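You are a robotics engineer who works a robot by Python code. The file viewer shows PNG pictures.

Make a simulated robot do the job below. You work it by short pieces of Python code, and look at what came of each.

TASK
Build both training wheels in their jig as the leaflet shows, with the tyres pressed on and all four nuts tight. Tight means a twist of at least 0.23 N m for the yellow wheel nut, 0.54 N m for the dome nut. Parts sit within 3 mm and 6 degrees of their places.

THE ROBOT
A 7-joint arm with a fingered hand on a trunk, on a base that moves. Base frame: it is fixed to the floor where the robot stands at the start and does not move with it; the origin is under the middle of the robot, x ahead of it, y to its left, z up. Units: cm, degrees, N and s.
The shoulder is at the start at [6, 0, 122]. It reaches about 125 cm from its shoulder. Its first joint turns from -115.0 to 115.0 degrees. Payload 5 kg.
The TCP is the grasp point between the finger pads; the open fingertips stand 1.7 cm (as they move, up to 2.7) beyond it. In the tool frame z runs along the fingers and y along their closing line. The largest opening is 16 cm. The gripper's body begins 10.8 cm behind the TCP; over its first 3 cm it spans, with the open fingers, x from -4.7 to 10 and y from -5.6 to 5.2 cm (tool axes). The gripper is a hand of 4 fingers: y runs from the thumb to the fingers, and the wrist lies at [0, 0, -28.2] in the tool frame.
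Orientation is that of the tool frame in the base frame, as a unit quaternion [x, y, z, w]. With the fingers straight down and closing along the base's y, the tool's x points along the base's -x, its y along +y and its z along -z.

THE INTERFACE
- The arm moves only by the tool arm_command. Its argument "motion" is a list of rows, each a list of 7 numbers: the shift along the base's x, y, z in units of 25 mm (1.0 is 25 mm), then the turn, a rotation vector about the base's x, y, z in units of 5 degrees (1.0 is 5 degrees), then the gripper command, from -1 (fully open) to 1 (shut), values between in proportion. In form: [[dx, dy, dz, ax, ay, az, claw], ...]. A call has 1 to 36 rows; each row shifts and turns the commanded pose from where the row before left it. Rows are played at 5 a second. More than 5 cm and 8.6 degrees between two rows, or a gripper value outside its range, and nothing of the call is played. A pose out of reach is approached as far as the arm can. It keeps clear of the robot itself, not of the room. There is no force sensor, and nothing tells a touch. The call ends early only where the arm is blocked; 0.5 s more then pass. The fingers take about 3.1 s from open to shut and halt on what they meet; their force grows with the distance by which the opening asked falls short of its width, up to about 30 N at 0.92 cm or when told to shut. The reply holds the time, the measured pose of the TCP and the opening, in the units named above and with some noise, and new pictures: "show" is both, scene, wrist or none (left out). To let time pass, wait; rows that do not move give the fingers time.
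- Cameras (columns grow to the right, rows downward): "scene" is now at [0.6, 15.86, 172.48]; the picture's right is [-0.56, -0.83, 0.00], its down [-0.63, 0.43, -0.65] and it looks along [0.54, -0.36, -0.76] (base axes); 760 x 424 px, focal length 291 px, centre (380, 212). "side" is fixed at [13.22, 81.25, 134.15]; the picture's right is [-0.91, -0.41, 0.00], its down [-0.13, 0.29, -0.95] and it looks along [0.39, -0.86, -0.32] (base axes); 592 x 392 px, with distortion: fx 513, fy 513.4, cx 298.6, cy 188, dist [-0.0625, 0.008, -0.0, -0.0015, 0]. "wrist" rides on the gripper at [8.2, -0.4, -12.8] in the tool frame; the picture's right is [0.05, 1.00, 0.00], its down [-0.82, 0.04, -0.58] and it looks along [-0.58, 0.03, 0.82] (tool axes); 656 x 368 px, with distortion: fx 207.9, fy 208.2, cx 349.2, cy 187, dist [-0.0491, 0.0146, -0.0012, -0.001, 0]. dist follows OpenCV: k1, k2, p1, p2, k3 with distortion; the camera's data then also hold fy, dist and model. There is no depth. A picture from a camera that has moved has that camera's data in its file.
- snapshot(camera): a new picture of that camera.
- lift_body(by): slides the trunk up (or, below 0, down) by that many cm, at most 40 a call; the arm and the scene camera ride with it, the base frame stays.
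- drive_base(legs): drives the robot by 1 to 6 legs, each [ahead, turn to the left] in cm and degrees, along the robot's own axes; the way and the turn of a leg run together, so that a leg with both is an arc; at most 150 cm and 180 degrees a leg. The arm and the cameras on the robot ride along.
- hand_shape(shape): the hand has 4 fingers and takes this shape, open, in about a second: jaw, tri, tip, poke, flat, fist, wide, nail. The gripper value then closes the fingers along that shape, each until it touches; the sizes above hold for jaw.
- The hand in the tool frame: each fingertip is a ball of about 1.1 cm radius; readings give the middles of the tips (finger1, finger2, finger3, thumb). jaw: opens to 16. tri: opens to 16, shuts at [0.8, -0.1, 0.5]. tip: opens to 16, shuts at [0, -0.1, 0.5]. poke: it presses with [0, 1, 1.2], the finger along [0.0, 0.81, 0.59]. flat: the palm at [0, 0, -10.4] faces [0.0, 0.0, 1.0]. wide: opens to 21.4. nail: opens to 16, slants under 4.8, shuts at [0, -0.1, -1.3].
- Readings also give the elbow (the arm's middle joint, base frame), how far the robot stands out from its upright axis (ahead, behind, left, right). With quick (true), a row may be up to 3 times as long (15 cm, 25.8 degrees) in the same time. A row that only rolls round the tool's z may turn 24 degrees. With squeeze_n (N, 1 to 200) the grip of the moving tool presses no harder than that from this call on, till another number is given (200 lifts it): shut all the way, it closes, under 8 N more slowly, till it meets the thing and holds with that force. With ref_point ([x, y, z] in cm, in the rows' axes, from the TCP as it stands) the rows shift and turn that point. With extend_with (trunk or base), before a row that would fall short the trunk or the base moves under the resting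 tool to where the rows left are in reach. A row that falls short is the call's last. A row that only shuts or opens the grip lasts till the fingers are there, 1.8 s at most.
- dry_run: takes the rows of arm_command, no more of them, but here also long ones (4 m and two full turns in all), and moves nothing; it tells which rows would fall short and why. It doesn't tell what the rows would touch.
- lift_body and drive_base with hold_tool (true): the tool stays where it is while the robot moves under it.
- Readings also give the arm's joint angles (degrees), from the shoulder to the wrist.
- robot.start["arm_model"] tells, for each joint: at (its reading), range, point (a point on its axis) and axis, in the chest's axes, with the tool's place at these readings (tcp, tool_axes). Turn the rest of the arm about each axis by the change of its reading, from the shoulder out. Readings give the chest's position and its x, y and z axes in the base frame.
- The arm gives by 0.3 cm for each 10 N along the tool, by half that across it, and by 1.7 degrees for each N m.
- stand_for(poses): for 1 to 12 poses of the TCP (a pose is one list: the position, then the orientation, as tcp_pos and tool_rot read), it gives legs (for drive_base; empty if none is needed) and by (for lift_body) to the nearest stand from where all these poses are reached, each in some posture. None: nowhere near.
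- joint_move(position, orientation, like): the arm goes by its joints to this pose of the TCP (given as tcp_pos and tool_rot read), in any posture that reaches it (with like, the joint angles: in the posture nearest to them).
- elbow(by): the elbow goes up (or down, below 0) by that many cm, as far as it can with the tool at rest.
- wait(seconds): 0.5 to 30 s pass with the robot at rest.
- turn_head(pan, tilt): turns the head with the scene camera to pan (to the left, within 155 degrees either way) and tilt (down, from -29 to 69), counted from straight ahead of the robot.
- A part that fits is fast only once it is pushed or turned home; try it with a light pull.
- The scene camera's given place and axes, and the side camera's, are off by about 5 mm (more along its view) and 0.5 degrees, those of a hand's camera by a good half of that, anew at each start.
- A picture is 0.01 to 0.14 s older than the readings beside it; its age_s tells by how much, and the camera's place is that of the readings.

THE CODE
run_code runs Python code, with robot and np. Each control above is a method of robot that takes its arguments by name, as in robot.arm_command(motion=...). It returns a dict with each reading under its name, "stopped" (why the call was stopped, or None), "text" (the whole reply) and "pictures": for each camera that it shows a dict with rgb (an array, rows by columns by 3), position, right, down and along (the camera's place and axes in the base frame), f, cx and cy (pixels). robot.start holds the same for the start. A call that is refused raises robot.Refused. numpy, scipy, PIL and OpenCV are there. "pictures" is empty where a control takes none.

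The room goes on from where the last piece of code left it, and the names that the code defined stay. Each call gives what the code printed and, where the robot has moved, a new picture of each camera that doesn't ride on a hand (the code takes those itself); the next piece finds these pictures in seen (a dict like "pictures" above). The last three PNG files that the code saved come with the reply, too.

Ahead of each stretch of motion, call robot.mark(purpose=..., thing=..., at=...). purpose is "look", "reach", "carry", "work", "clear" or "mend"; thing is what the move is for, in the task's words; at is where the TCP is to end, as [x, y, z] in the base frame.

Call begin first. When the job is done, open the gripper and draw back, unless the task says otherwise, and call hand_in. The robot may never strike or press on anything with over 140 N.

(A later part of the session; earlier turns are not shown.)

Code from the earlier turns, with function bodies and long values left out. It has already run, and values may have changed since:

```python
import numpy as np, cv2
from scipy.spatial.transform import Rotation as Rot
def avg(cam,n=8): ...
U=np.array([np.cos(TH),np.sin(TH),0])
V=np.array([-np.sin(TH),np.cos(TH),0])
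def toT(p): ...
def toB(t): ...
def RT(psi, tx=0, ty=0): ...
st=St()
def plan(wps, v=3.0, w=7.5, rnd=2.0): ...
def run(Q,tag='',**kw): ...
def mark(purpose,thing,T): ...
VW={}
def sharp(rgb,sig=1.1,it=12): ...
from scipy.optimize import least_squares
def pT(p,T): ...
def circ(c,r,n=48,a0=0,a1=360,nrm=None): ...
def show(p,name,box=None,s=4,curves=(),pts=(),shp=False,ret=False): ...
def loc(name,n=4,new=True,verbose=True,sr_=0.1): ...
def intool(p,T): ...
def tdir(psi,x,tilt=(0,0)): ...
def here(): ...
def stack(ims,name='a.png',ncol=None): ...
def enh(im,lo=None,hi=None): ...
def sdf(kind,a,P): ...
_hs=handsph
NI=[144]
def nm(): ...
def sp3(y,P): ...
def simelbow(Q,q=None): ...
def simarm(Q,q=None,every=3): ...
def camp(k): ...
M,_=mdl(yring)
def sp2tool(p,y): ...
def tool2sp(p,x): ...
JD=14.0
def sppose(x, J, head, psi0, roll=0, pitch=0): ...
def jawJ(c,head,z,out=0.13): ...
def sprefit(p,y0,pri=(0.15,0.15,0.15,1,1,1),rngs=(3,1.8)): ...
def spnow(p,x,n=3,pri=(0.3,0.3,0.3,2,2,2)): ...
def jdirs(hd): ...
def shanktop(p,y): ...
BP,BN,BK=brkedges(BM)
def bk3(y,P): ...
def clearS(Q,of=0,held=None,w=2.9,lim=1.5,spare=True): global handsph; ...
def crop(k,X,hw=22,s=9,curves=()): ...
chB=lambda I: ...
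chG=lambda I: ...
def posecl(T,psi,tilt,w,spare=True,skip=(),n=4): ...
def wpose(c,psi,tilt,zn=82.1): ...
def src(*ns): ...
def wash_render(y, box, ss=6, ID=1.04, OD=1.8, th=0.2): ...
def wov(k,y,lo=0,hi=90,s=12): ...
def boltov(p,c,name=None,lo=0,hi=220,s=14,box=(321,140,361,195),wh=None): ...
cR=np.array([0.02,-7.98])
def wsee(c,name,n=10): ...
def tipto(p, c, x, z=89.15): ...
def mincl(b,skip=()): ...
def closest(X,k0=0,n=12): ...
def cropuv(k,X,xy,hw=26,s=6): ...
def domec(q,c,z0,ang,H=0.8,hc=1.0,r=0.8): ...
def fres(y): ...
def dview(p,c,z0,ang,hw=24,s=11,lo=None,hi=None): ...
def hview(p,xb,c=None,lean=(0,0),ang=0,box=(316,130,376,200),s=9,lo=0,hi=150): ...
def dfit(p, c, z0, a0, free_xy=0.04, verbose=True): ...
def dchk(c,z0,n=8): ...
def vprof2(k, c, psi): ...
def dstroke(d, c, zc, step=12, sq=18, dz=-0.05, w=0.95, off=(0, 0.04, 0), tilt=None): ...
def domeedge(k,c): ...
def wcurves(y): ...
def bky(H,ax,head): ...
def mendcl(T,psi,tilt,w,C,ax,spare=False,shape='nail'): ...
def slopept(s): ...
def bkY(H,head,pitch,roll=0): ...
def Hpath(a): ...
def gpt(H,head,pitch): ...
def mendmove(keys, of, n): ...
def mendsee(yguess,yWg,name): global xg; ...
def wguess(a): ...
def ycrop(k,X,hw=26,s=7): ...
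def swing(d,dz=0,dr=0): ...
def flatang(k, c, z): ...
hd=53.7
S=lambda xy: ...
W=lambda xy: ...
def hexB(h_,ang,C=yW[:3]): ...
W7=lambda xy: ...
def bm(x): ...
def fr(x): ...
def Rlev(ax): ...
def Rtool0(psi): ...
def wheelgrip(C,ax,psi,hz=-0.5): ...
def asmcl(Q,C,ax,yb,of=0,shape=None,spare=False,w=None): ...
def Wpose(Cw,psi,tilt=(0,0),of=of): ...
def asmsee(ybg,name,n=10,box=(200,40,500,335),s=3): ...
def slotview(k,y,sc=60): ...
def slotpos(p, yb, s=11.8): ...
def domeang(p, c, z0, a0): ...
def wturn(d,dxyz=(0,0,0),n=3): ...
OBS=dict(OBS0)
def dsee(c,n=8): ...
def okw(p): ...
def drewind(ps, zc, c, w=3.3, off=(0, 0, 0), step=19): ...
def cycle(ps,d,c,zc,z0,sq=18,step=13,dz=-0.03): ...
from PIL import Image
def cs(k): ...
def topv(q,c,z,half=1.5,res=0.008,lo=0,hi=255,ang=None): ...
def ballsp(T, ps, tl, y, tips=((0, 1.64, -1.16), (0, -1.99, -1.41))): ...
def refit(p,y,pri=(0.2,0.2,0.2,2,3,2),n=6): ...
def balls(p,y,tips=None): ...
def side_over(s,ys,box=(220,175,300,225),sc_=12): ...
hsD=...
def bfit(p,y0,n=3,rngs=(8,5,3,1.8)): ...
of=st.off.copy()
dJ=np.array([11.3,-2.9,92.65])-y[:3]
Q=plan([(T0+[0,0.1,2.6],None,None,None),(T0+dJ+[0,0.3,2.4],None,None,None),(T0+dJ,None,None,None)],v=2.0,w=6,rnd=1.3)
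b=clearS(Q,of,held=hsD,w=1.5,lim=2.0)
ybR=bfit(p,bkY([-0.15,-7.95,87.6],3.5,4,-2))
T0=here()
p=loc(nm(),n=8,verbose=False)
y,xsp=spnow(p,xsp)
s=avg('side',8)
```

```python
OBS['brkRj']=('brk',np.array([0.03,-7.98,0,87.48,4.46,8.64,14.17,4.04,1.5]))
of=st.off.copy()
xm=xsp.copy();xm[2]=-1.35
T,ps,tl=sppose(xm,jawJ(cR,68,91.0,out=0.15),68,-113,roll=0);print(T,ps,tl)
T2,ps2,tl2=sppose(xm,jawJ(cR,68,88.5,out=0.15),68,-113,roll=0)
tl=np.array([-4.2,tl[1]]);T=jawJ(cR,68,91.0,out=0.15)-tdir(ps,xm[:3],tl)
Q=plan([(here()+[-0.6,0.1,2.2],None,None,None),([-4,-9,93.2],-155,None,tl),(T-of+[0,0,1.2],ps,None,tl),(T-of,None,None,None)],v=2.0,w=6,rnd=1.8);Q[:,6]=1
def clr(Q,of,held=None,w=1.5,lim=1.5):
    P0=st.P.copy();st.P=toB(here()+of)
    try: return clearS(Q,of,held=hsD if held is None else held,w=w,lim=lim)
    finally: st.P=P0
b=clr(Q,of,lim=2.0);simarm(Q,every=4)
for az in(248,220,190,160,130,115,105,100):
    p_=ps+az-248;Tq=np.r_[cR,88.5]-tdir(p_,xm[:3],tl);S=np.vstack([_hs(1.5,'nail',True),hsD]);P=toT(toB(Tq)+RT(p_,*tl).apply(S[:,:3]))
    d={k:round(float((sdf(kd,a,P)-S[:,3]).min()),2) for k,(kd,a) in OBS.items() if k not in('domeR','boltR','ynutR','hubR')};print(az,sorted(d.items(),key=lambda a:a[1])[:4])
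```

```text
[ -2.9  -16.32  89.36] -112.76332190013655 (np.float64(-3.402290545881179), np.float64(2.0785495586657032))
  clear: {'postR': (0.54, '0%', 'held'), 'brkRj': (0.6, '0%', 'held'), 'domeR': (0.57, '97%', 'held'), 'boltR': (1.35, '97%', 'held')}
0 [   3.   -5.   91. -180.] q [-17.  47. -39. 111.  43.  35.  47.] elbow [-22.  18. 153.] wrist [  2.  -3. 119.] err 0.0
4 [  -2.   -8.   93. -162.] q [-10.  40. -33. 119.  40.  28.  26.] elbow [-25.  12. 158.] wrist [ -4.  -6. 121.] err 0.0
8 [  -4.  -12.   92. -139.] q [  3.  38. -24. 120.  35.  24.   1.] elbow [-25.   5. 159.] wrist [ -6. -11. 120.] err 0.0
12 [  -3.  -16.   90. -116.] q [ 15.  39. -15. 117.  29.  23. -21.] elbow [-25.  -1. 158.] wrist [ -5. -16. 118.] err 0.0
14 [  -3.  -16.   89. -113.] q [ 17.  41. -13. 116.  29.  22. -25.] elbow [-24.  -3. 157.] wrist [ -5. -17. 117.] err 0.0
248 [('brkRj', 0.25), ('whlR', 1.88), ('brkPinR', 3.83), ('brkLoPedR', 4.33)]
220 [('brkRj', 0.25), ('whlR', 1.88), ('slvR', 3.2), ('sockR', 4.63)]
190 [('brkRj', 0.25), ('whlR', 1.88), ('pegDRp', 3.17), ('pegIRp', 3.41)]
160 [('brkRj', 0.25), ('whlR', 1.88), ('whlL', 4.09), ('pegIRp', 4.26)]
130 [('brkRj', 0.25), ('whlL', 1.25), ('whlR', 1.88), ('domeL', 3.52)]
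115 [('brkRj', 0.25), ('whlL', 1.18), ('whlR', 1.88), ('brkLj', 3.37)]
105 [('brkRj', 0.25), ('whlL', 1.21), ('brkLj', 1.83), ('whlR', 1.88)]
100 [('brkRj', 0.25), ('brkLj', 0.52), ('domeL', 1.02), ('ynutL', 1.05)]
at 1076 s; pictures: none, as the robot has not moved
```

```python
Qa=np.array([np.r_[np.r_[cR,88.5]-of-tdir(p_,xm[:3],tl),p_,tl,1] for p_ in np.arange(ps,ps-147,-7)])
simarm(np.vstack([Q,Qa]),every=5)
mark('work','right dome nut',T2);run(Q,'to nut')
p=loc(nm(),n=8);y,xsp=spnow(p,xsp);print(st.last['width'],balls(p,y,((0,1.64,-1.16),(0,-1.99,-1.41))))
stack([show(p,'',(290,0,400,85),s=8,shp=True,ret=True,curves=[sp3(y,M)]),topv(p,cR,88.55,half=2.4,res=0.007,ang=22)],'d27.png')
```

```text
0 [   3.   -5.   91. -180.] q [-17.  47. -39. 111.  43.  35.  47.] elbow [-22.  18. 153.] wrist [  2.  -3. 119.] err 0.0
5 [  -3.   -9.   93. -157.] q [ -7.  38. -31. 120.  39.  27.  19.] elbow [-25.  11. 159.] wrist [ -5.  -7. 121.] err 0.0
10 [  -3.  -14.   91. -128.] q [  9.  38. -19. 118.  33.  23. -10.] elbow [-25.   2. 158.] wrist [ -5. -13. 119.] err 0.0
15 [  -3.  -16.   86. -113.] q [ 19.  43. -11. 116.  30.  20. -26.] elbow [-23.  -4. 155.] wrist [ -5. -16. 114.] err 0.0
20 [  -7.  -13.   86. -148.] q [  9.  42. -19. 123.  44.  16.  -1.] elbow [-23.   2. 156.] wrist [ -9. -12. 114.] err 0.0
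25 [  -9.   -8.   86. -183.] q [ -6.  43. -29. 126.  55.  19.  30.] elbow [-22.  11. 155.] wrist [ -9.  -6. 114.] err 0.0
30 [  -7.   -3.   86. -218.] q [-22.  49. -41. 123.  59.  29.  69.] elbow [-22.  21. 152.] wrist [ -7.  -1. 114.] err 0.0
35 [  -3.    0.   86. -253.] q [-29.  56. -49. 116.  61.  42. 109.] elbow [-21.  27. 147.] wrist [ -1.   2. 114.] err 0.0
to nut t 1079.5 T [ -3.   -16.2   89.41] err [-0.22  0.19  0.62] rot [ 0.12  0.04 -0.4 ] w 1.32 j7 -25.0 
 loc w457 n 115 med 0.08 dv [-0.16 -0.   -0.04 -0.07  0.03 -0.02] sd [0.03 0.03 0.03] tool [ -2.94 -16.39  89.34] off [-0.15 -0.    0.55] roff [-0.01 -0.07 -0.32]
  f2 [-0.07, 1.79, -1.19] th [-0.04, -1.97, -1.33] spare 9.47 off [-0.15 -0.    0.55]
   J [ 0.   -8.22 90.98] heading 67.5 pitch 0.6 roll -2.7 | shank top at pinch [-0.05 -1.64] J in tool [ 8.72 -0.39 -1.35]
1.32 [[-1.7, -0.53, -0.43], [1.93, -0.59, -0.29]]
at 1079 s; pictures: scene, side, d27.png
```

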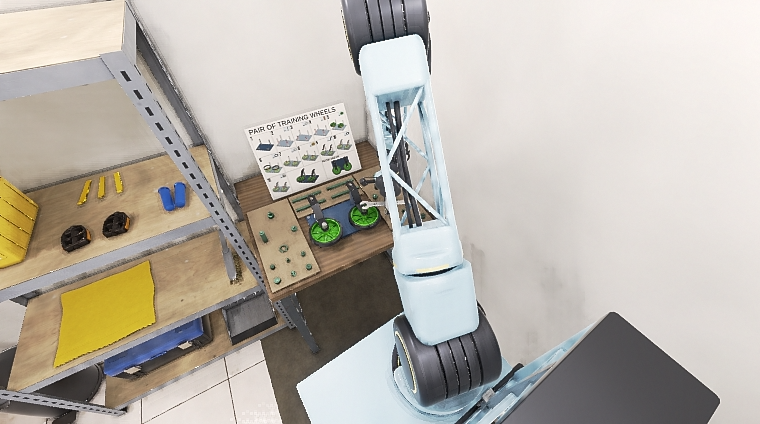

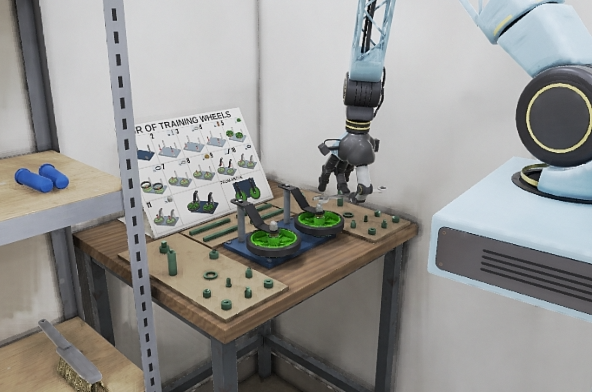

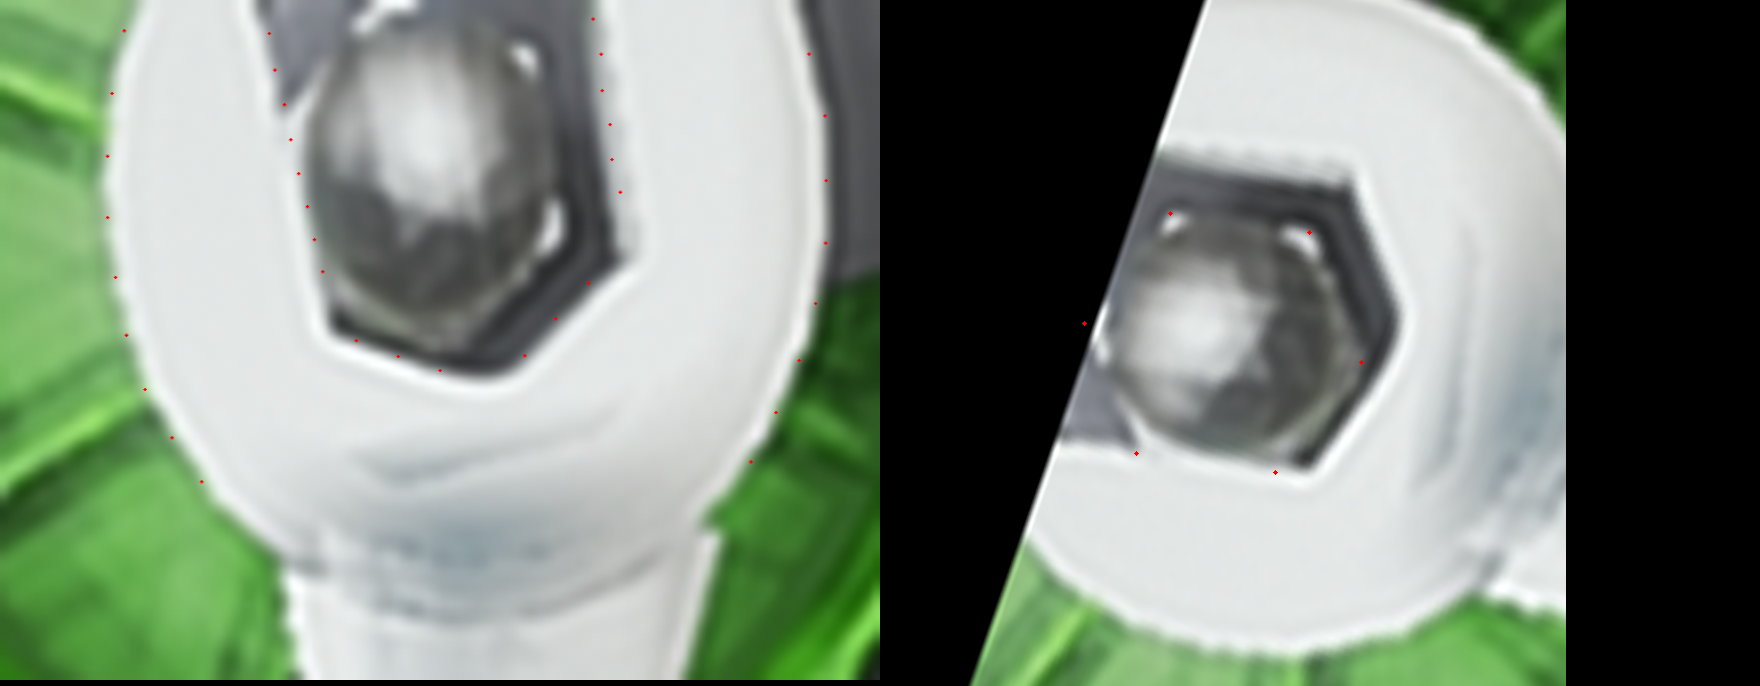

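```python
def sphead(y): a=Rot.from_rotvec(y[3:],degrees=True).apply([-0.007,-1,0]);return np.degrees(np.arctan2(a[1],a[0]))
def spgo(p,y,J,head,tilt=None,rows=4,tag='move',lead=1.6):
    xj=intool(p,y[:3]);c0=here()+tdir(st.psi,xj,st.tilt);d=np.array(J)-y[:3];dp=head-sphead(y);t0=np.array(st.tilt);t1=t0 if tilt is None else np.array(tilt,float)
    sp=np.ones(rows)
    if rows>2: sp[0]=sp[-1]=0.5
    Q=[]
    for a in np.cumsum(sp)/sp.sum():
        b=min(1,lead*a);tt=t0+(t1-t0)*b;Q.append(np.r_[c0+d*[b,b,a]-tdir(st.psi+dp*b,xj,tt),st.psi+dp*b,tt,st.g])
    return run(np.array(Q),tag,quiet=True)
def jview(p,y,c,z=88.55,half=1.7,res=0.008,ang=None):
    # top view with the jaw's direction up
    hd=sphead(y);al,lf=jdirs(hd);g=np.arange(-half,half,res);A,B=np.meshgrid(g,g,indexing='ij');P=np.r_[c[:2],z]-A[...,None]*al-B[...,None]*lf
    w=pT(p,P.reshape(-1,3)).reshape(len(g),len(g),2).astype(np.float32);im=cv2.remap(np.clip(sharp(p['rgb']),0,255).astype(np.uint8),w[...,0],w[...,1],cv2.INTER_CUBIC).copy()
    for k in range(6):
        a=np.radians(60*k+(0 if ang is None else ang-hd-JD));cv2.circle(im,(int((half-0.98*np.sin(a))/res),int((half-0.98*np.cos(a))/res)),2,(255,0,0),-1)
    cv2.putText(im,'w%d az %.0f'%(NI[0],(hd+180)%360),(3,14),0,0.5,(0,255,255),1);return im
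SL=[]
def see(c,n=8):
    global p,y,xsp,hd
    p=loc(nm(),n=n,verbose=False);y=tool2sp(p,xsp)
    for i in range(4): y=sprefit(p,y,pri=(0.3,0.3,0.3,2,2,2))
    xsp=sp2tool(p,y);hd=sphead(y);al,lf=jdirs(hd);d=np.r_[c[:2],0]-y[:3]*[1,1,0];R=Rot.from_rotvec(y[3:],degrees=True);sh=shanktop(p,y);e=np.degrees((p['R']*st.R.inv()).as_rotvec());t=st.last['fingertips']
    ty=tdir(st.psi,(0,1,0));tx=tdir(st.psi,(1,0,0));eT=np.array([e@U,e@V,e[2]]);ro=toT(np.array(st.last['tcp_pos']))-here()
    row=dict(k='w%d'%NI[0],az=(hd+180)%360,psi=st.psi,J=y[:3].copy(),al=d@al,lf=d@lf,sh=sh,yaw=(hd-st.psi-180+180)%360-180,lag=st.off@ty,lagx=st.off@tx,rlag=ro@ty,rx=eT@tx,rz=e[2],w=st.last['width'],z=st.off[2]);SL.append(row)
    print('%s az %.1f J %s axis: along %.2f left %.2f | pitch %.1f roll %.1f | shank y %.3f z %.2f yaw %.2f Jz %.2f Jx %.2f| lag %.2f (%.2f) along %.2f z %.2f rx %.2f rz %.2f | w %.2f f %.2f t %.2f'%(row['k'],row['az'],y[:3].round(2),row['al'],row['lf'],np.degrees(np.arcsin(R.apply([-0.007,-1,0])[2])),np.degrees(np.arcsin(R.apply([1,0,0])[2])),sh[0],sh[1],row['yaw'],xsp[2],xsp[0],row['lag'],row['rlag'],row['lagx'],st.off[2],row['rx'],row['rz'],row['w'],t[1][1],t[3][1]))
    return jview(p,y,c)
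cRn=np.array([0.0,-7.98])
spgo(p,y,jawJ(cRn,68,89.45,out=0.17),68,tilt=[-3.1,st.tilt[1]-0.3],rows=5)
im=see(cRn);stack([show(p,'',(290,0,400,85),s=7,shp=True,ret=True,curves=[sp3(y,M)]),im],'d27.png')
```

```text
w458 az 248.8 J [ 0.08 -8.11 89.85] axis: along 0.12 left 0.09 | pitch 2.7 roll -1.2 | shank y -0.044 z -1.64 yaw 1.09 Jz -1.74 Jx 8.71| lag 0.06 (-0.17) along 0.03 z 0.59 rx -0.11 rz -0.27 | w 1.32 f 1.79 t -1.97
at 1081 s; pictures: scene, side, d27.png
```

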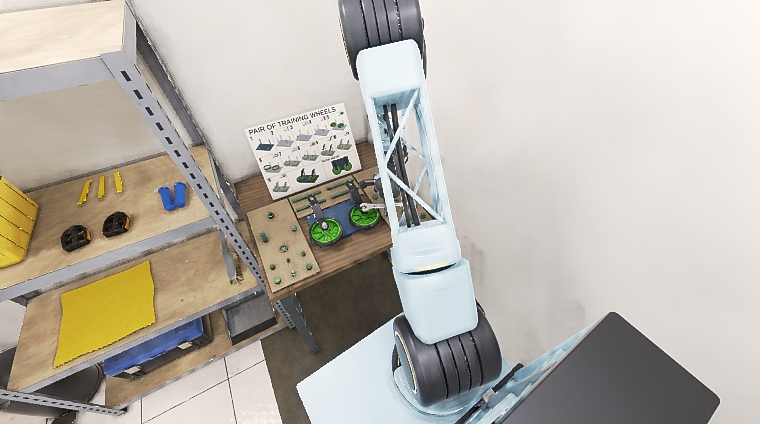

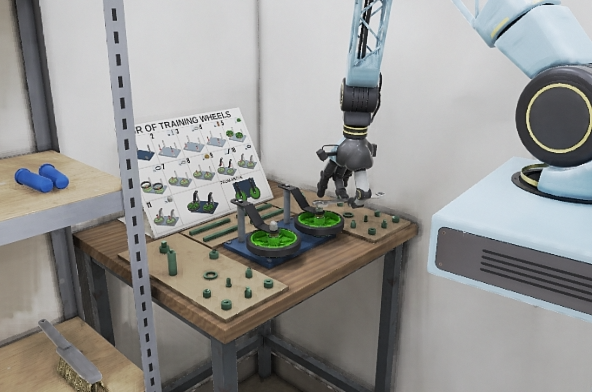

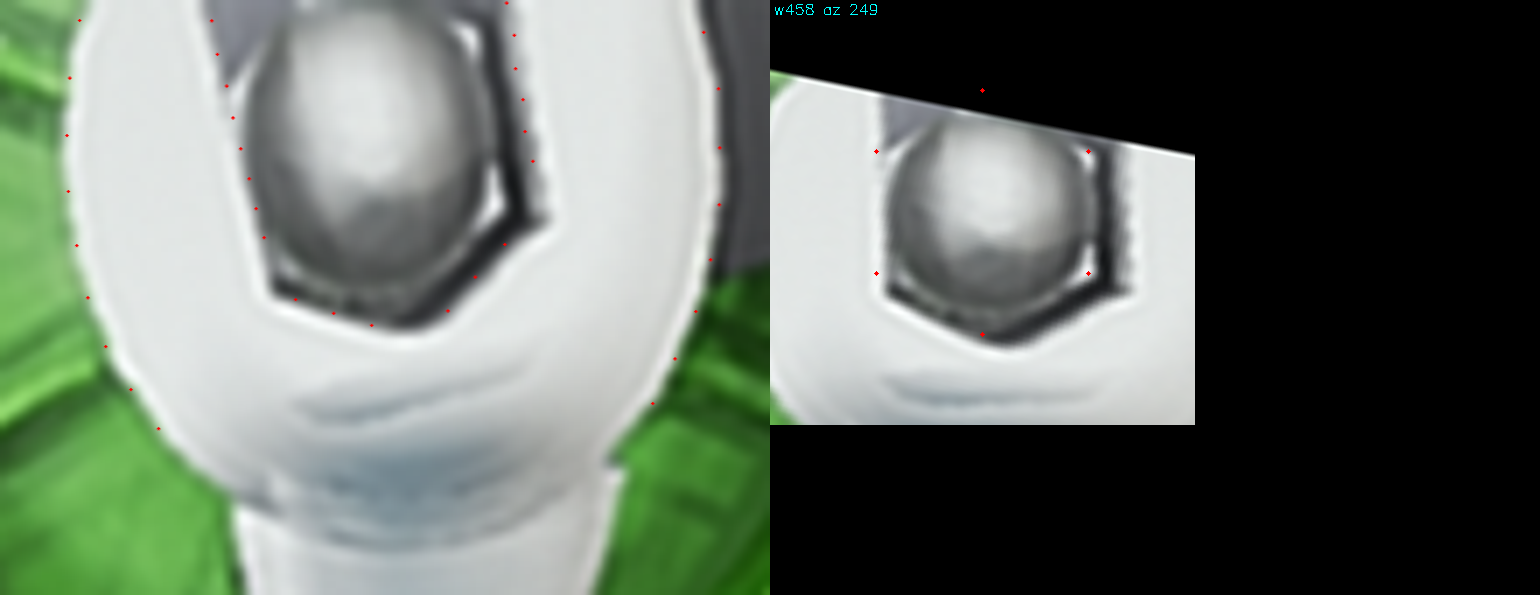

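```python
al,lf=jdirs(hd)
spgo(p,y,y[:3]+0.11*lf-0.03*al,hd-0.5,rows=2)
im=see(cRn);stack([show(p,'',(290,0,400,85),s=7,shp=True,ret=True,curves=[sp3(y,M)]),im],'d27.png')
```

```text
w459 az 247.6 J [-0.02 -8.14 89.32] axis: along 0.16 left 0.00 | pitch -0.4 roll -2.1 | shank y -0.050 z -1.66 yaw 0.40 Jz -1.28 Jx 8.72| lag -0.02 (-0.27) along 0.00 z 0.52 rx -0.16 rz -0.21 | w 1.32 f 1.79 t -1.97
at 1081 s; pictures: scene, side, d27.png
```

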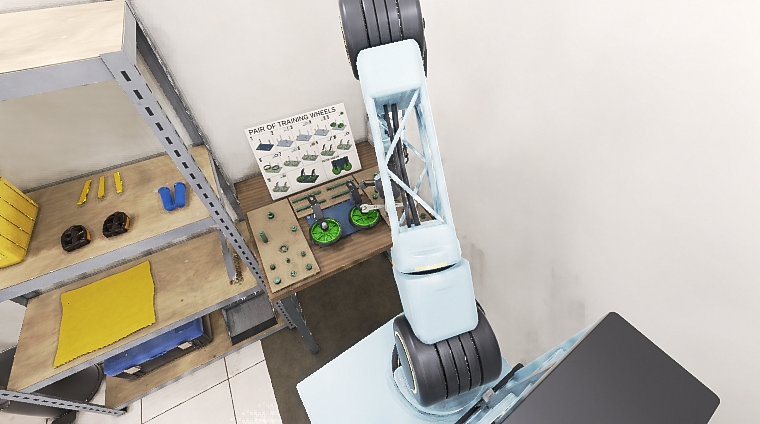

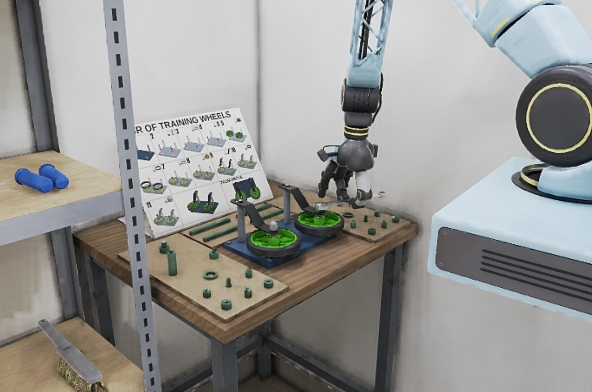

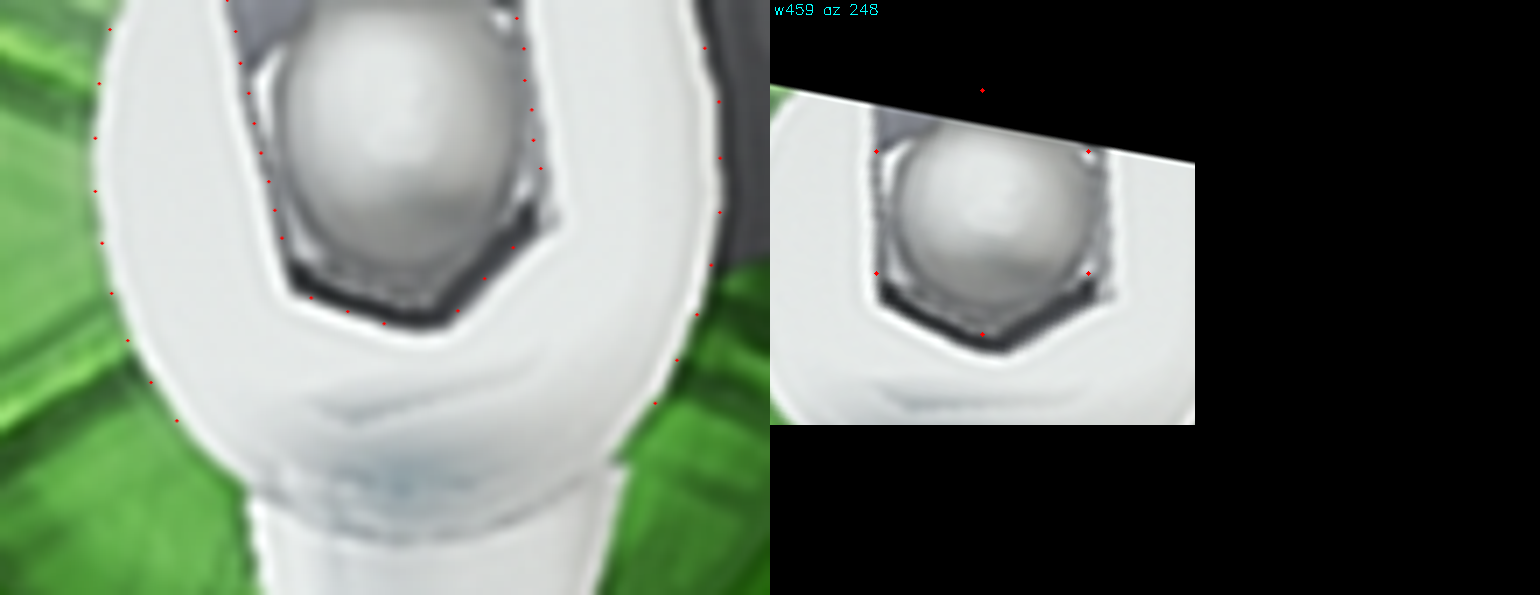

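```python
al,lf=jdirs(hd)
spgo(p,y,y[:3]-0.02*lf+[0,0,-0.78],hd+0.2,rows=5)
im=see(cRn);stack([show(p,'',(290,0,400,85),s=7,shp=True,ret=True,curves=[sp3(y,M)]),im],'d27.png')
```

```text
w460 az 247.7 J [ 0.02 -8.11 88.66] axis: along 0.13 left 0.04 | pitch 0.4 roll -2.2 | shank y -0.051 z -1.65 yaw 0.27 Jz -1.39 Jx 8.71| lag -0.04 (-0.27) along 0.05 z 0.53 rx -0.08 rz -0.46 | w 1.32 f 1.79 t -1.97
at 1083 s; pictures: scene, side, d27.png
```

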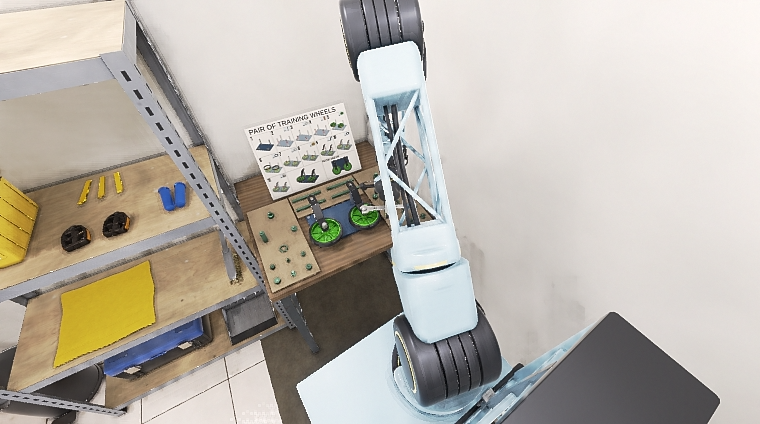

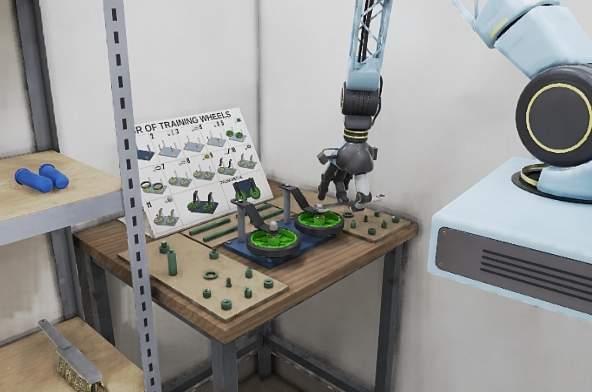

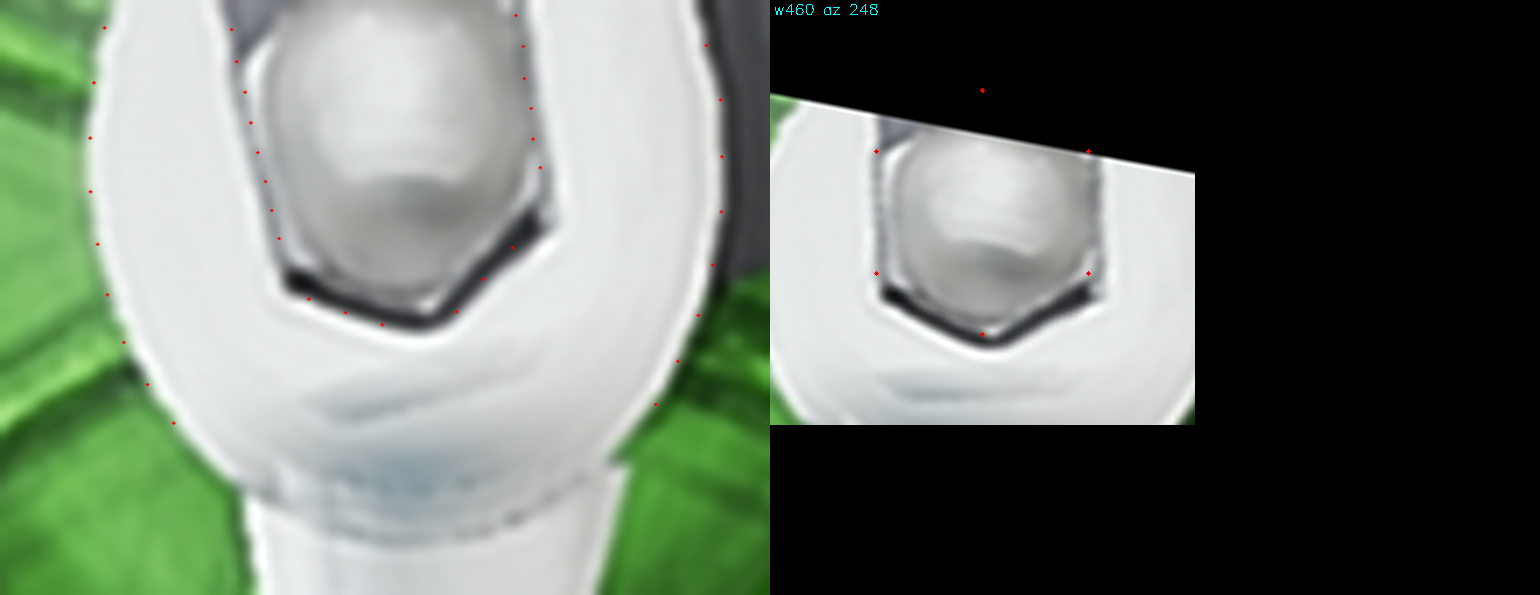

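```python
X0=np.array([8.72,-0.39,-1.33]);YAW0=0.35
def turn(c,d,z=88.56,out=0.12,side=0.0,step=3.0,gain=0.8,tag='spanner'):
    # swing about the bolt's axis; the measured offset of the arm is taken out on the way
    def pose(ps): 
        hd_=ps+180+YAW0;a_,l_=jdirs(hd_);return jawJ(c,hd_,z,out)+side*l_-tdir(ps,X0,st.tilt)
    e0=here()-pose(st.psi);e1=e0+gain*(-st.off-e0);k=max(2,int(np.ceil(abs(d)/step)));sp=np.ones(k)
    if k>3: sp[0]=sp[-1]=0.6
    t=np.cumsum(sp)/sp.sum()
    return run(np.array([np.r_[pose(st.psi+d*a)+e0+(e1-e0)*min(1,2*a),st.psi+d*a,st.tilt,1.0] for a in t]),tag,quiet=True)
def okk(lim=0.25):
    r=SL[-1];return abs(r['lf'])<lim and abs(r['al']-0.12)<lim and abs(r['sh'][1]+1.65)<0.12 and r['w']>1.2 and abs(r['J'][2]-88.58)<0.3
def strokes(c,steps,pic,lim=0.22,**kw):
    ims=[]
    for d in steps:
        turn(c,d,**kw);ims.append(see(c))
        if not okk(lim): print('STOP');break
    stack(ims,pic,min(4,len(ims)))
strokes(cRn,[-7,-7,-8],'d28.png')
```

```text
w461 az 241.5 J [-0.02 -8.11 88.67] axis: along 0.14 left 0.01 | pitch 0.9 roll -1.6 | shank y -0.038 z -1.65 yaw 1.06 Jz -1.45 Jx 8.74| lag 0.04 (-0.15) along 0.02 z 0.51 rx -0.15 rz 0.06 | w 1.31 f 1.79 t -1.97
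w462 az 234.4 J [-0.14 -8.06 88.65] axis: along 0.13 left -0.10 | pitch 0.4 roll -0.6 | shank y 0.001 z -1.63 yaw 1.01 Jz -1.37 Jx 8.74| lag -0.05 (-0.32) along -0.02 z 0.58 rx -0.29 rz 0.12 | w 1.25 f 1.79 t -1.97
w463 az 228.0 J [-0.16 -7.99 88.6 ] axis: along 0.09 left -0.14 | pitch 0.7 roll -0.5 | shank y 0.037 z -1.63 yaw 2.53 Jz -1.44 Jx 8.72| lag 0.04 (-0.14) along -0.02 z 0.53 rx -0.19 rz -0.03 | w 1.25 f 1.79 t -1.83
at 1085 s; pictures: scene, side, d28.png
```

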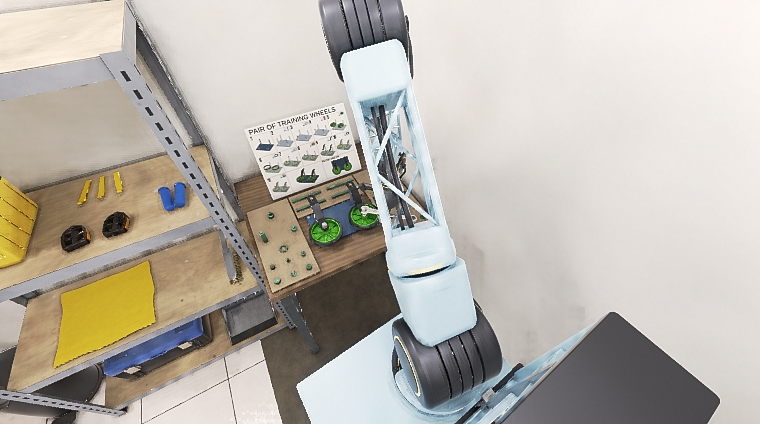

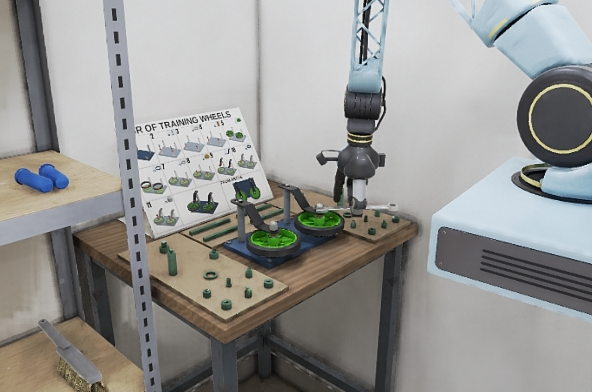

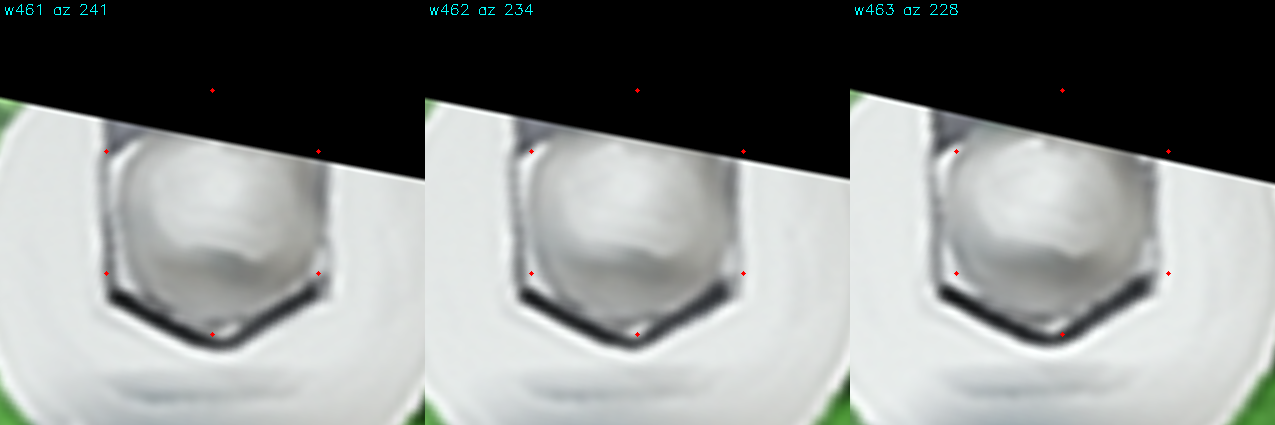

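```python
strokes(cRn,[-5,-5],'d28.png',lim=0.26,step=2.0)
```

```text
w464 az 224.1 J [-0.27 -7.91 88.64] axis: along 0.09 left -0.26 | pitch 0.7 roll -2.3 | shank y 0.075 z -1.62 yaw 3.68 Jz -1.40 Jx 8.70| lag 0.11 (-0.05) along -0.04 z 0.57 rx -0.07 rz -0.02 | w 1.25 f 1.77 t -1.83
STOP
at 1087 s; pictures: scene, side, d28.png
```

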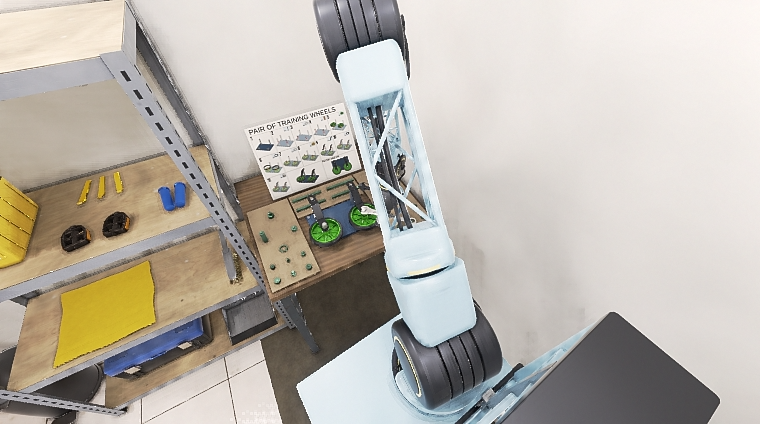

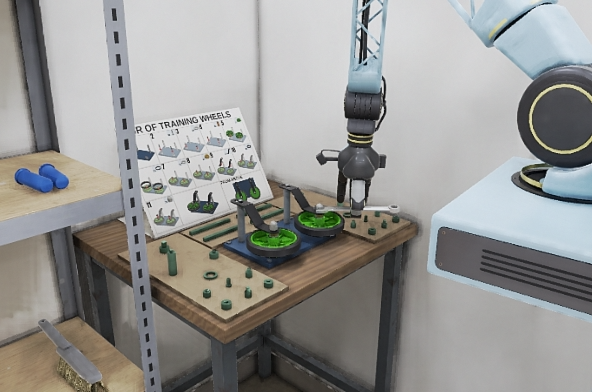

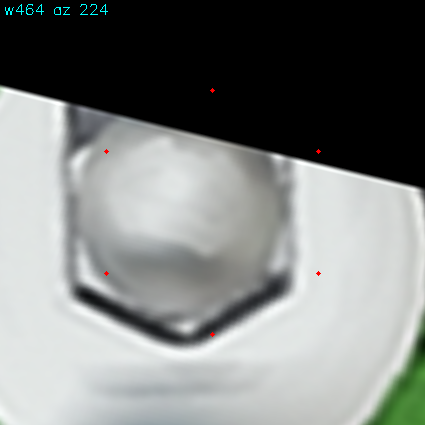

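```python
def pads(k,ret=False):
    q=camp(k);xs_=np.arange(-3,3.001,0.05);ys_=np.arange(-2,2.001,0.01)
    A,B=np.meshgrid(xs_,ys_,indexing='ij');Pt=np.stack([A,B,np.full_like(A,-1.63)],-1).reshape(-1,3)
    P=toT(q['P']+q['R'].apply(Pt));w=pT(q,P).reshape(len(xs_),len(ys_),2).astype(np.float32)
    G=cv2.remap(np.ascontiguousarray(np.asarray(q['rgb'],np.float32)[...,2]),w[...,0],w[...,1],cv2.INTER_CUBIC)
    L=[];Rr=[]
    for g in G:
        hi=np.percentile(g[150:250],80);e=[]
        for sg in(-1,1):
            seg_=g[200::sg];lo=np.min(seg_[60:135]);th=(hi+lo)/2;j=40+np.argmax(seg_[40:]<th);f=(seg_[j-1]-th)/(seg_[j-1]-seg_[j]+1e-6);e.append(sg*(j-1+f)*0.01)
        L.append(e[0]);Rr.append(e[1])
    L=np.array(L);Rr=np.array(Rr);m=(abs(xs_+0.1)>1.1)&(abs(xs_+0.1)<2.4);c=abs(xs_+0.15)<0.8
    lL=np.polyval(np.polyfit(xs_[m],L[m],1),xs_);lR=np.polyval(np.polyfit(xs_[m],Rr[m],1),xs_)
    dL=np.convolve(L-lL,np.ones(5)/5,'same');dR=np.convolve(lR-Rr,np.ones(5)/5,'same');i=np.where(c)[0][dL[c].argmax()];j=np.where(c)[0][dR[c].argmax()]
    print(k,'thumb dent %.3f at x %.2f edge %.3f | finger dent %.3f at x %.2f edge %.3f | gap %.3f | shank mid %.3f width %.3f | w %.2f'%(dL[i],xs_[i],L[i],dR[j],xs_[j],Rr[j],Rr[j]-L[i],(lL[60]+lR[60])/2,lR[60]-lL[60],VW[k]['read']['width']))
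    if ret: return np.repeat(cv2.resize(G[::-1],(300,450),interpolation=cv2.INTER_CUBIC)[...,None],3,2)
ims=[pads('w%d'%i,True) for i in range(447,NI[0]+1)]
stack([ims[i] for i in(1,2,4,10,13,15,16,17)],'d29.png',4)
s=avg('side',8);Image.fromarray(side_over(s,[bkY([0.03,-7.98,87.48],0,0),bkY([0.05,8.02,87.5],0,0)],box=(260,170,370,250),sc_=10)).save('d30.png')
```

```text
w447 thumb dent 0.021 at x 0.45 edge -0.914 | finger dent -0.003 at x 0.10 edge 0.831 | gap 1.744 | shank mid -0.051 width 1.761 | w 1.95
w448 thumb dent 0.141 at x -0.05 edge -0.822 | finger dent 0.103 at x -0.00 edge 0.693 | gap 1.515 | shank mid -0.082 width 1.760 | w 1.49
w449 thumb dent 0.178 at x -0.05 edge -0.776 | finger dent 0.093 at x 0.05 edge 0.709 | gap 1.485 | shank mid -0.076 width 1.769 | w 1.43
w450 thumb dent 0.182 at x -0.00 edge -0.767 | finger dent 0.112 at x 0.05 edge 0.693 | gap 1.460 | shank mid -0.071 width 1.759 | w 1.42
w451 thumb dent 0.209 at x 0.05 edge -0.717 | finger dent 0.133 at x 0.10 edge 0.677 | gap 1.394 | shank mid -0.058 width 1.740 | w 1.32
w452 thumb dent 0.213 at x -0.00 edge -0.700 | finger dent 0.076 at x -0.00 edge 0.671 | gap 1.370 | shank mid -0.083 width 1.663 | w 1.32
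w453 thumb dent 0.209 at x -0.00 edge -0.703 | finger dent 0.080 at x -0.05 edge 0.670 | gap 1.373 | shank mid -0.081 width 1.664 | w 1.32
w454 thumb dent 0.200 at x -0.00 edge -0.697 | finger dent 0.064 at x -0.00 edge 0.670 | gap 1.367 | shank mid -0.081 width 1.633 | w 1.32
w455 thumb dent 0.206 at x -0.00 edge -0.714 | finger dent 0.084 at x -0.05 edge 0.659 | gap 1.373 | shank mid -0.088 width 1.667 | w 1.32
w456 thumb dent 0.210 at x 0.05 edge -0.716 | finger dent 0.078 at x -0.05 edge 0.658 | gap 1.374 | shank mid -0.094 width 1.661 | w 1.32
w457 thumb dent 0.204 at x -0.00 edge -0.694 | finger dent 0.071 at x -0.05 edge 0.642 | gap 1.336 | shank mid -0.094 width 1.611 | w 1.32
w458 thumb dent 0.206 at x -0.00 edge -0.696 | finger dent 0.090 at x -0.05 edge 0.644 | gap 1.340 | shank mid -0.085 width 1.637 | w 1.32
w459 thumb dent 0.189 at x -0.00 edge -0.696 | finger dent 0.081 at x -0.05 edge 0.638 | gap 1.334 | shank mid -0.085 width 1.604 | w 1.32
w460 thumb dent 0.202 at x -0.00 edge -0.695 | finger dent 0.081 at x -0.05 edge 0.641 | gap 1.336 | shank mid -0.089 width 1.619 | w 1.32
w461 thumb dent 0.195 at x -0.00 edge -0.688 | finger dent 0.121 at x -0.00 edge 0.646 | gap 1.335 | shank mid -0.057 width 1.657 | w 1.31
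w462 thumb dent 0.204 at x 0.05 edge -0.657 | finger dent 0.100 at x -0.05 edge 0.674 | gap 1.331 | shank mid -0.045 width 1.637 | w 1.25
w463 thumb dent 0.207 at x 0.10 edge -0.632 | finger dent 0.085 at x -0.05 edge 0.715 | gap 1.347 | shank mid -0.019 width 1.631 | w 1.25
w464 thumb dent 0.209 at x 0.20 edge -0.615 | finger dent -0.043 at x -0.05 edge 0.743 | gap 1.358 | shank mid -0.056 width 1.508 | w 1.25
at 1087 s; pictures: d29.png, d30.png
```

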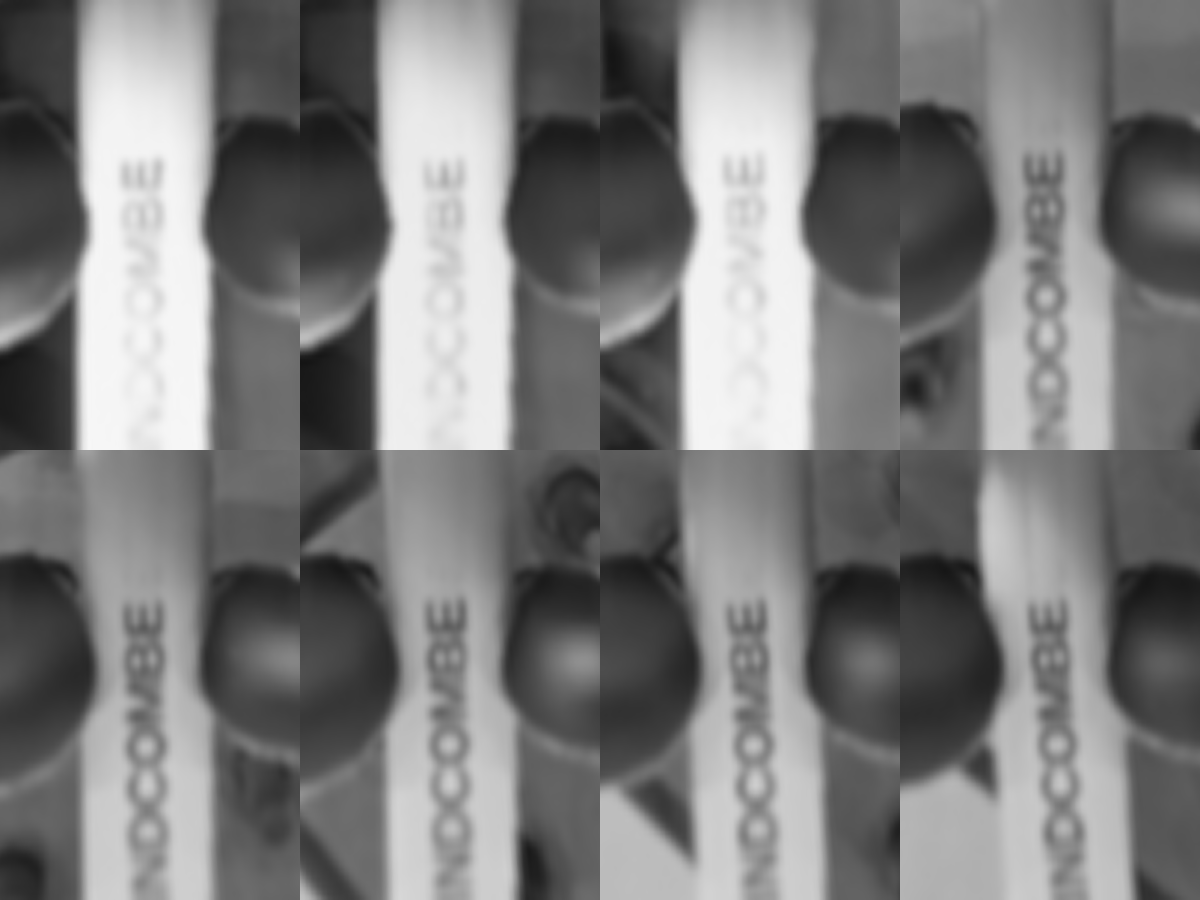

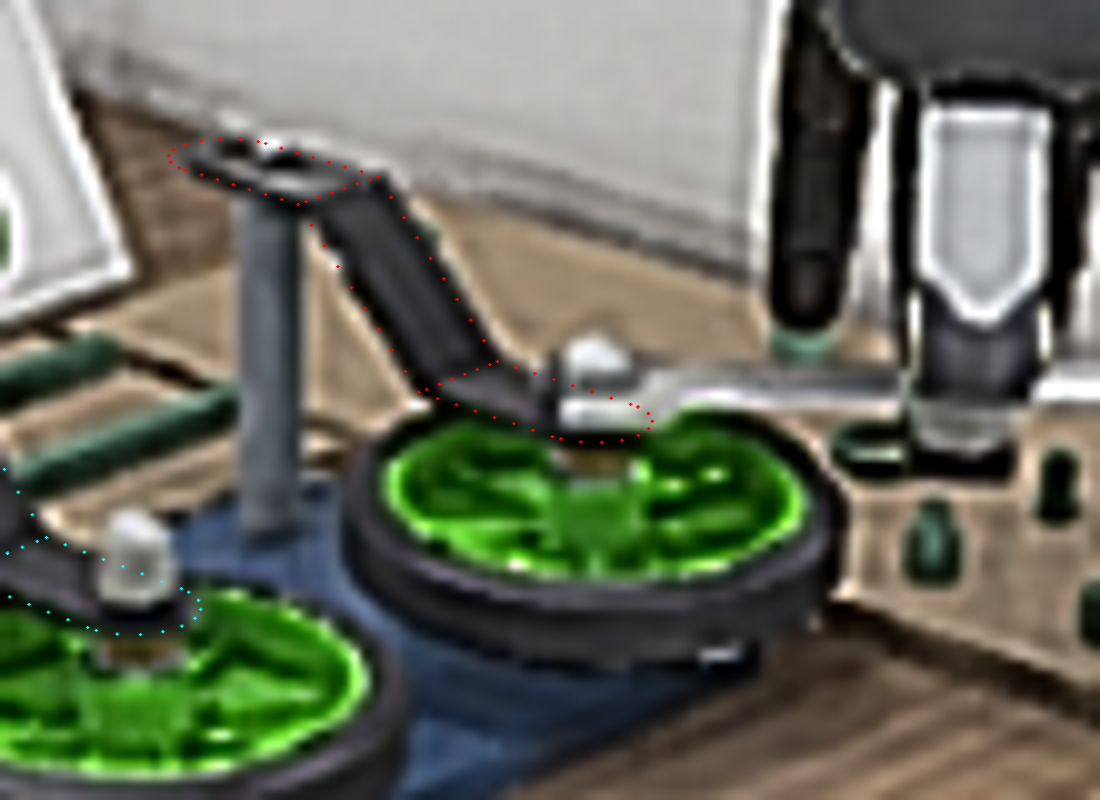

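```python
def strip(k,res=0.02,z=-1.63):
    q=camp(k);xs_=np.arange(-4.5,2.001,res);ys_=np.arange(-1.5,1.501,res)
    A,B=np.meshgrid(xs_,ys_,indexing='ij');Pt=np.stack([A,B,np.full_like(A,z)],-1).reshape(-1,3)
    w=pT(q,toT(q['P']+q['R'].apply(Pt))).reshape(len(xs_),len(ys_),2).astype(np.float32)
    return xs_,ys_,cv2.remap(np.ascontiguousarray(np.asarray(q['rgb'],np.float32).mean(2)),w[...,0],w[...,1],cv2.INTER_CUBIC)
from scipy.ndimage import gaussian_filter,map_coordinates
def letter(k,ref='w460'):
    xs_,ys_,G0=strip(ref);_,_,G=strip(k);res=xs_[1]-xs_[0]
    hp=lambda G:gaussian_filter(G,1.5)-gaussian_filter(G,(9,1.5))
    H0,H=hp(G0),hp(G);A,B=np.meshgrid(xs_,ys_,indexing='ij');m=(A>-3.6)&(A<0.95)&(abs(B+0.07)<0.42);a,b,t=A[m],B[m],H0[m];t=t/np.linalg.norm(t)
    def f(x):
        s=map_coordinates(H,[(a+x[2]+x[3]*a-xs_[0])/res,(b+x[0]+np.radians(x[1])*a-ys_[0])/res],order=1);return s/np.linalg.norm(s)-t
    best=min((least_squares(f,[y0,r0,0,0],x_scale=[.02,1,.02,.01],diff_step=None) for y0 in(0,0.1) for r0 in(0,-3)),key=lambda s:s.cost);x=best.x
    # ball edges over the shank's top: innermost half-level points
    c=np.where(abs(xs_)<0.5)[0];E=[]
    for sg in(-1,1):
        e=[]
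        for i in c:
            g=gaussian_filter(G[i-2:i+3].mean(0),0.5);j0=int((x[0]-0.07-ys_[0])/res);s_=g[j0::sg];hi=s_[19:24].max();lo=s_[38:50].min();th=(hi+lo)/2;j=22+np.argmax(s_[22:]<th);e.append(ys_[j0]+sg*res*(j-1+(s_[j-1]-th)/(s_[j-1]-s_[j]+1e-6)))
        pf=np.polyfit(xs_[c],e,2);xv=np.clip(-pf[1]/2/pf[0],-.4,.4);E.append((np.polyval(pf,xv),xv))
    sy=lambda xx:x[0]+np.radians(x[1])*xx
    out=dict(k=k,shank=x[0],yaw=-x[1],th=E[0][0],fi=E[1][0],dth=E[0][0]-sy(0),dfi=sy(0)-E[1][0],cor=1-best.cost)
    print('%s shank %.3f yaw %.2f dx %.3f | thumb %.3f finger %.3f gap %.3f | in thumb %.3f in finger %.3f diff %.3f | corr %.2f'%(k,x[0],-x[1],x[2],out['th'],out['fi'],out['fi']-out['th'],out['dth'],out['dfi'],out['dfi']-out['dth'],out['cor']));return out
LT=[letter('w%d'%i) for i in range(448,NI[0]+1)]
```

```text
w448 shank -0.035 yaw -0.80 dx -0.051 | thumb -0.819 finger 0.696 gap 1.515 | in thumb -0.784 in finger -0.731 diff 0.053 | corr 0.70
w449 shank -0.008 yaw -0.74 dx -0.053 | thumb -0.786 finger 0.718 gap 1.504 | in thumb -0.778 in finger -0.726 diff 0.053 | corr 0.77
w450 shank -0.006 yaw -0.82 dx -0.033 | thumb -0.769 finger 0.700 gap 1.469 | in thumb -0.763 in finger -0.706 diff 0.056 | corr 0.70
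w451 shank -0.002 yaw -0.57 dx -0.013 | thumb -0.721 finger 0.674 gap 1.395 | in thumb -0.720 in finger -0.676 diff 0.044 | corr 0.70
w452 shank -0.014 yaw 0.14 dx -0.012 | thumb -0.707 finger 0.666 gap 1.373 | in thumb -0.693 in finger -0.680 diff 0.012 | corr 0.81
w453 shank -0.004 yaw 0.70 dx -0.014 | thumb -0.705 finger 0.664 gap 1.369 | in thumb -0.701 in finger -0.668 diff 0.033 | corr 0.85
w454 shank -0.013 yaw 0.31 dx -0.004 | thumb -0.704 finger 0.665 gap 1.369 | in thumb -0.692 in finger -0.678 diff 0.014 | corr 0.80
w455 shank 0.004 yaw -0.34 dx -0.002 | thumb -0.714 finger 0.659 gap 1.373 | in thumb -0.717 in finger -0.656 diff 0.062 | corr 0.81
w456 shank 0.003 yaw 0.04 dx 0.003 | thumb -0.712 finger 0.657 gap 1.368 | in thumb -0.714 in finger -0.654 diff 0.060 | corr 0.77
w457 shank 0.001 yaw -0.17 dx -0.001 | thumb -0.696 finger 0.628 gap 1.324 | in thumb -0.698 in finger -0.626 diff 0.071 | corr 1.00
w458 shank 0.000 yaw 0.36 dx -0.010 | thumb -0.701 finger 0.635 gap 1.335 | in thumb -0.701 in finger -0.634 diff 0.067 | corr 0.98
w459 shank 0.000 yaw -0.07 dx 0.004 | thumb -0.697 finger 0.624 gap 1.321 | in thumb -0.697 in finger -0.624 diff 0.073 | corr 0.99
w460 shank 0.000 yaw -0.00 dx 0.000 | thumb -0.698 finger 0.628 gap 1.326 | in thumb -0.698 in finger -0.628 diff 0.070 | corr 1.00
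w461 shank 0.006 yaw 0.16 dx 0.018 | thumb -0.692 finger 0.638 gap 1.330 | in thumb -0.697 in finger -0.632 diff 0.065 | corr 0.98
w462 shank 0.039 yaw 0.08 dx 0.034 | thumb -0.659 finger 0.661 gap 1.320 | in thumb -0.698 in finger -0.622 diff 0.076 | corr 0.97
w463 shank 0.069 yaw 1.80 dx 0.012 | thumb -0.631 finger 0.700 gap 1.332 | in thumb -0.700 in finger -0.632 diff 0.069 | corr 0.98
w464 shank 0.106 yaw 2.68 dx 0.023 | thumb -0.604 finger 0.732 gap 1.336 | in thumb -0.711 in finger -0.626 diff 0.085 | corr 0.97
at 1087 s; pictures: none, as the robot has not moved
```

```python
def strokes(c,steps,pic,lim=0.22,**kw):
    ims=[]
    for d in steps:
        turn(c,d,**kw);ims.append(see(c));LT.append(letter('w%d'%NI[0]))
        if not okk(lim): print('STOP');break
    stack(ims,pic,min(4,len(ims)))
strokes(cRn,[-3,-4],'d28.png',lim=0.33,step=1.5,side=-0.22)
```

```text
w465 az 222.1 J [-0.24 -7.83 88.73] axis: along 0.01 left -0.28 | pitch 1.2 roll -1.8 | shank y 0.106 z -1.62 yaw 4.67 Jz -1.50 Jx 8.67| lag 0.10 (-0.07) along -0.01 z 0.59 rx -0.07 rz -0.08 | w 1.25 f 1.77 t -1.83
w465 shank 0.130 yaw 3.79 dx 0.009 | thumb -0.584 finger 0.764 gap 1.348 | in thumb -0.714 in finger -0.634 diff 0.080 | corr 0.96
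w466 az 218.7 J [-0.32 -7.81 88.66] axis: along 0.06 left -0.35 | pitch 1.6 roll -2.2 | shank y 0.145 z -1.60 yaw 5.31 Jz -1.54 Jx 8.67| lag 0.08 (-0.11) along -0.06 z 0.52 rx -0.33 rz 0.06 | w 1.26 f 1.77 t -1.83
w466 shank 0.170 yaw 4.14 dx 0.022 | thumb -0.556 finger 0.805 gap 1.361 | in thumb -0.726 in finger -0.635 diff 0.091 | corr 0.96
STOP
at 1088 s; pictures: scene, side, d28.png
```

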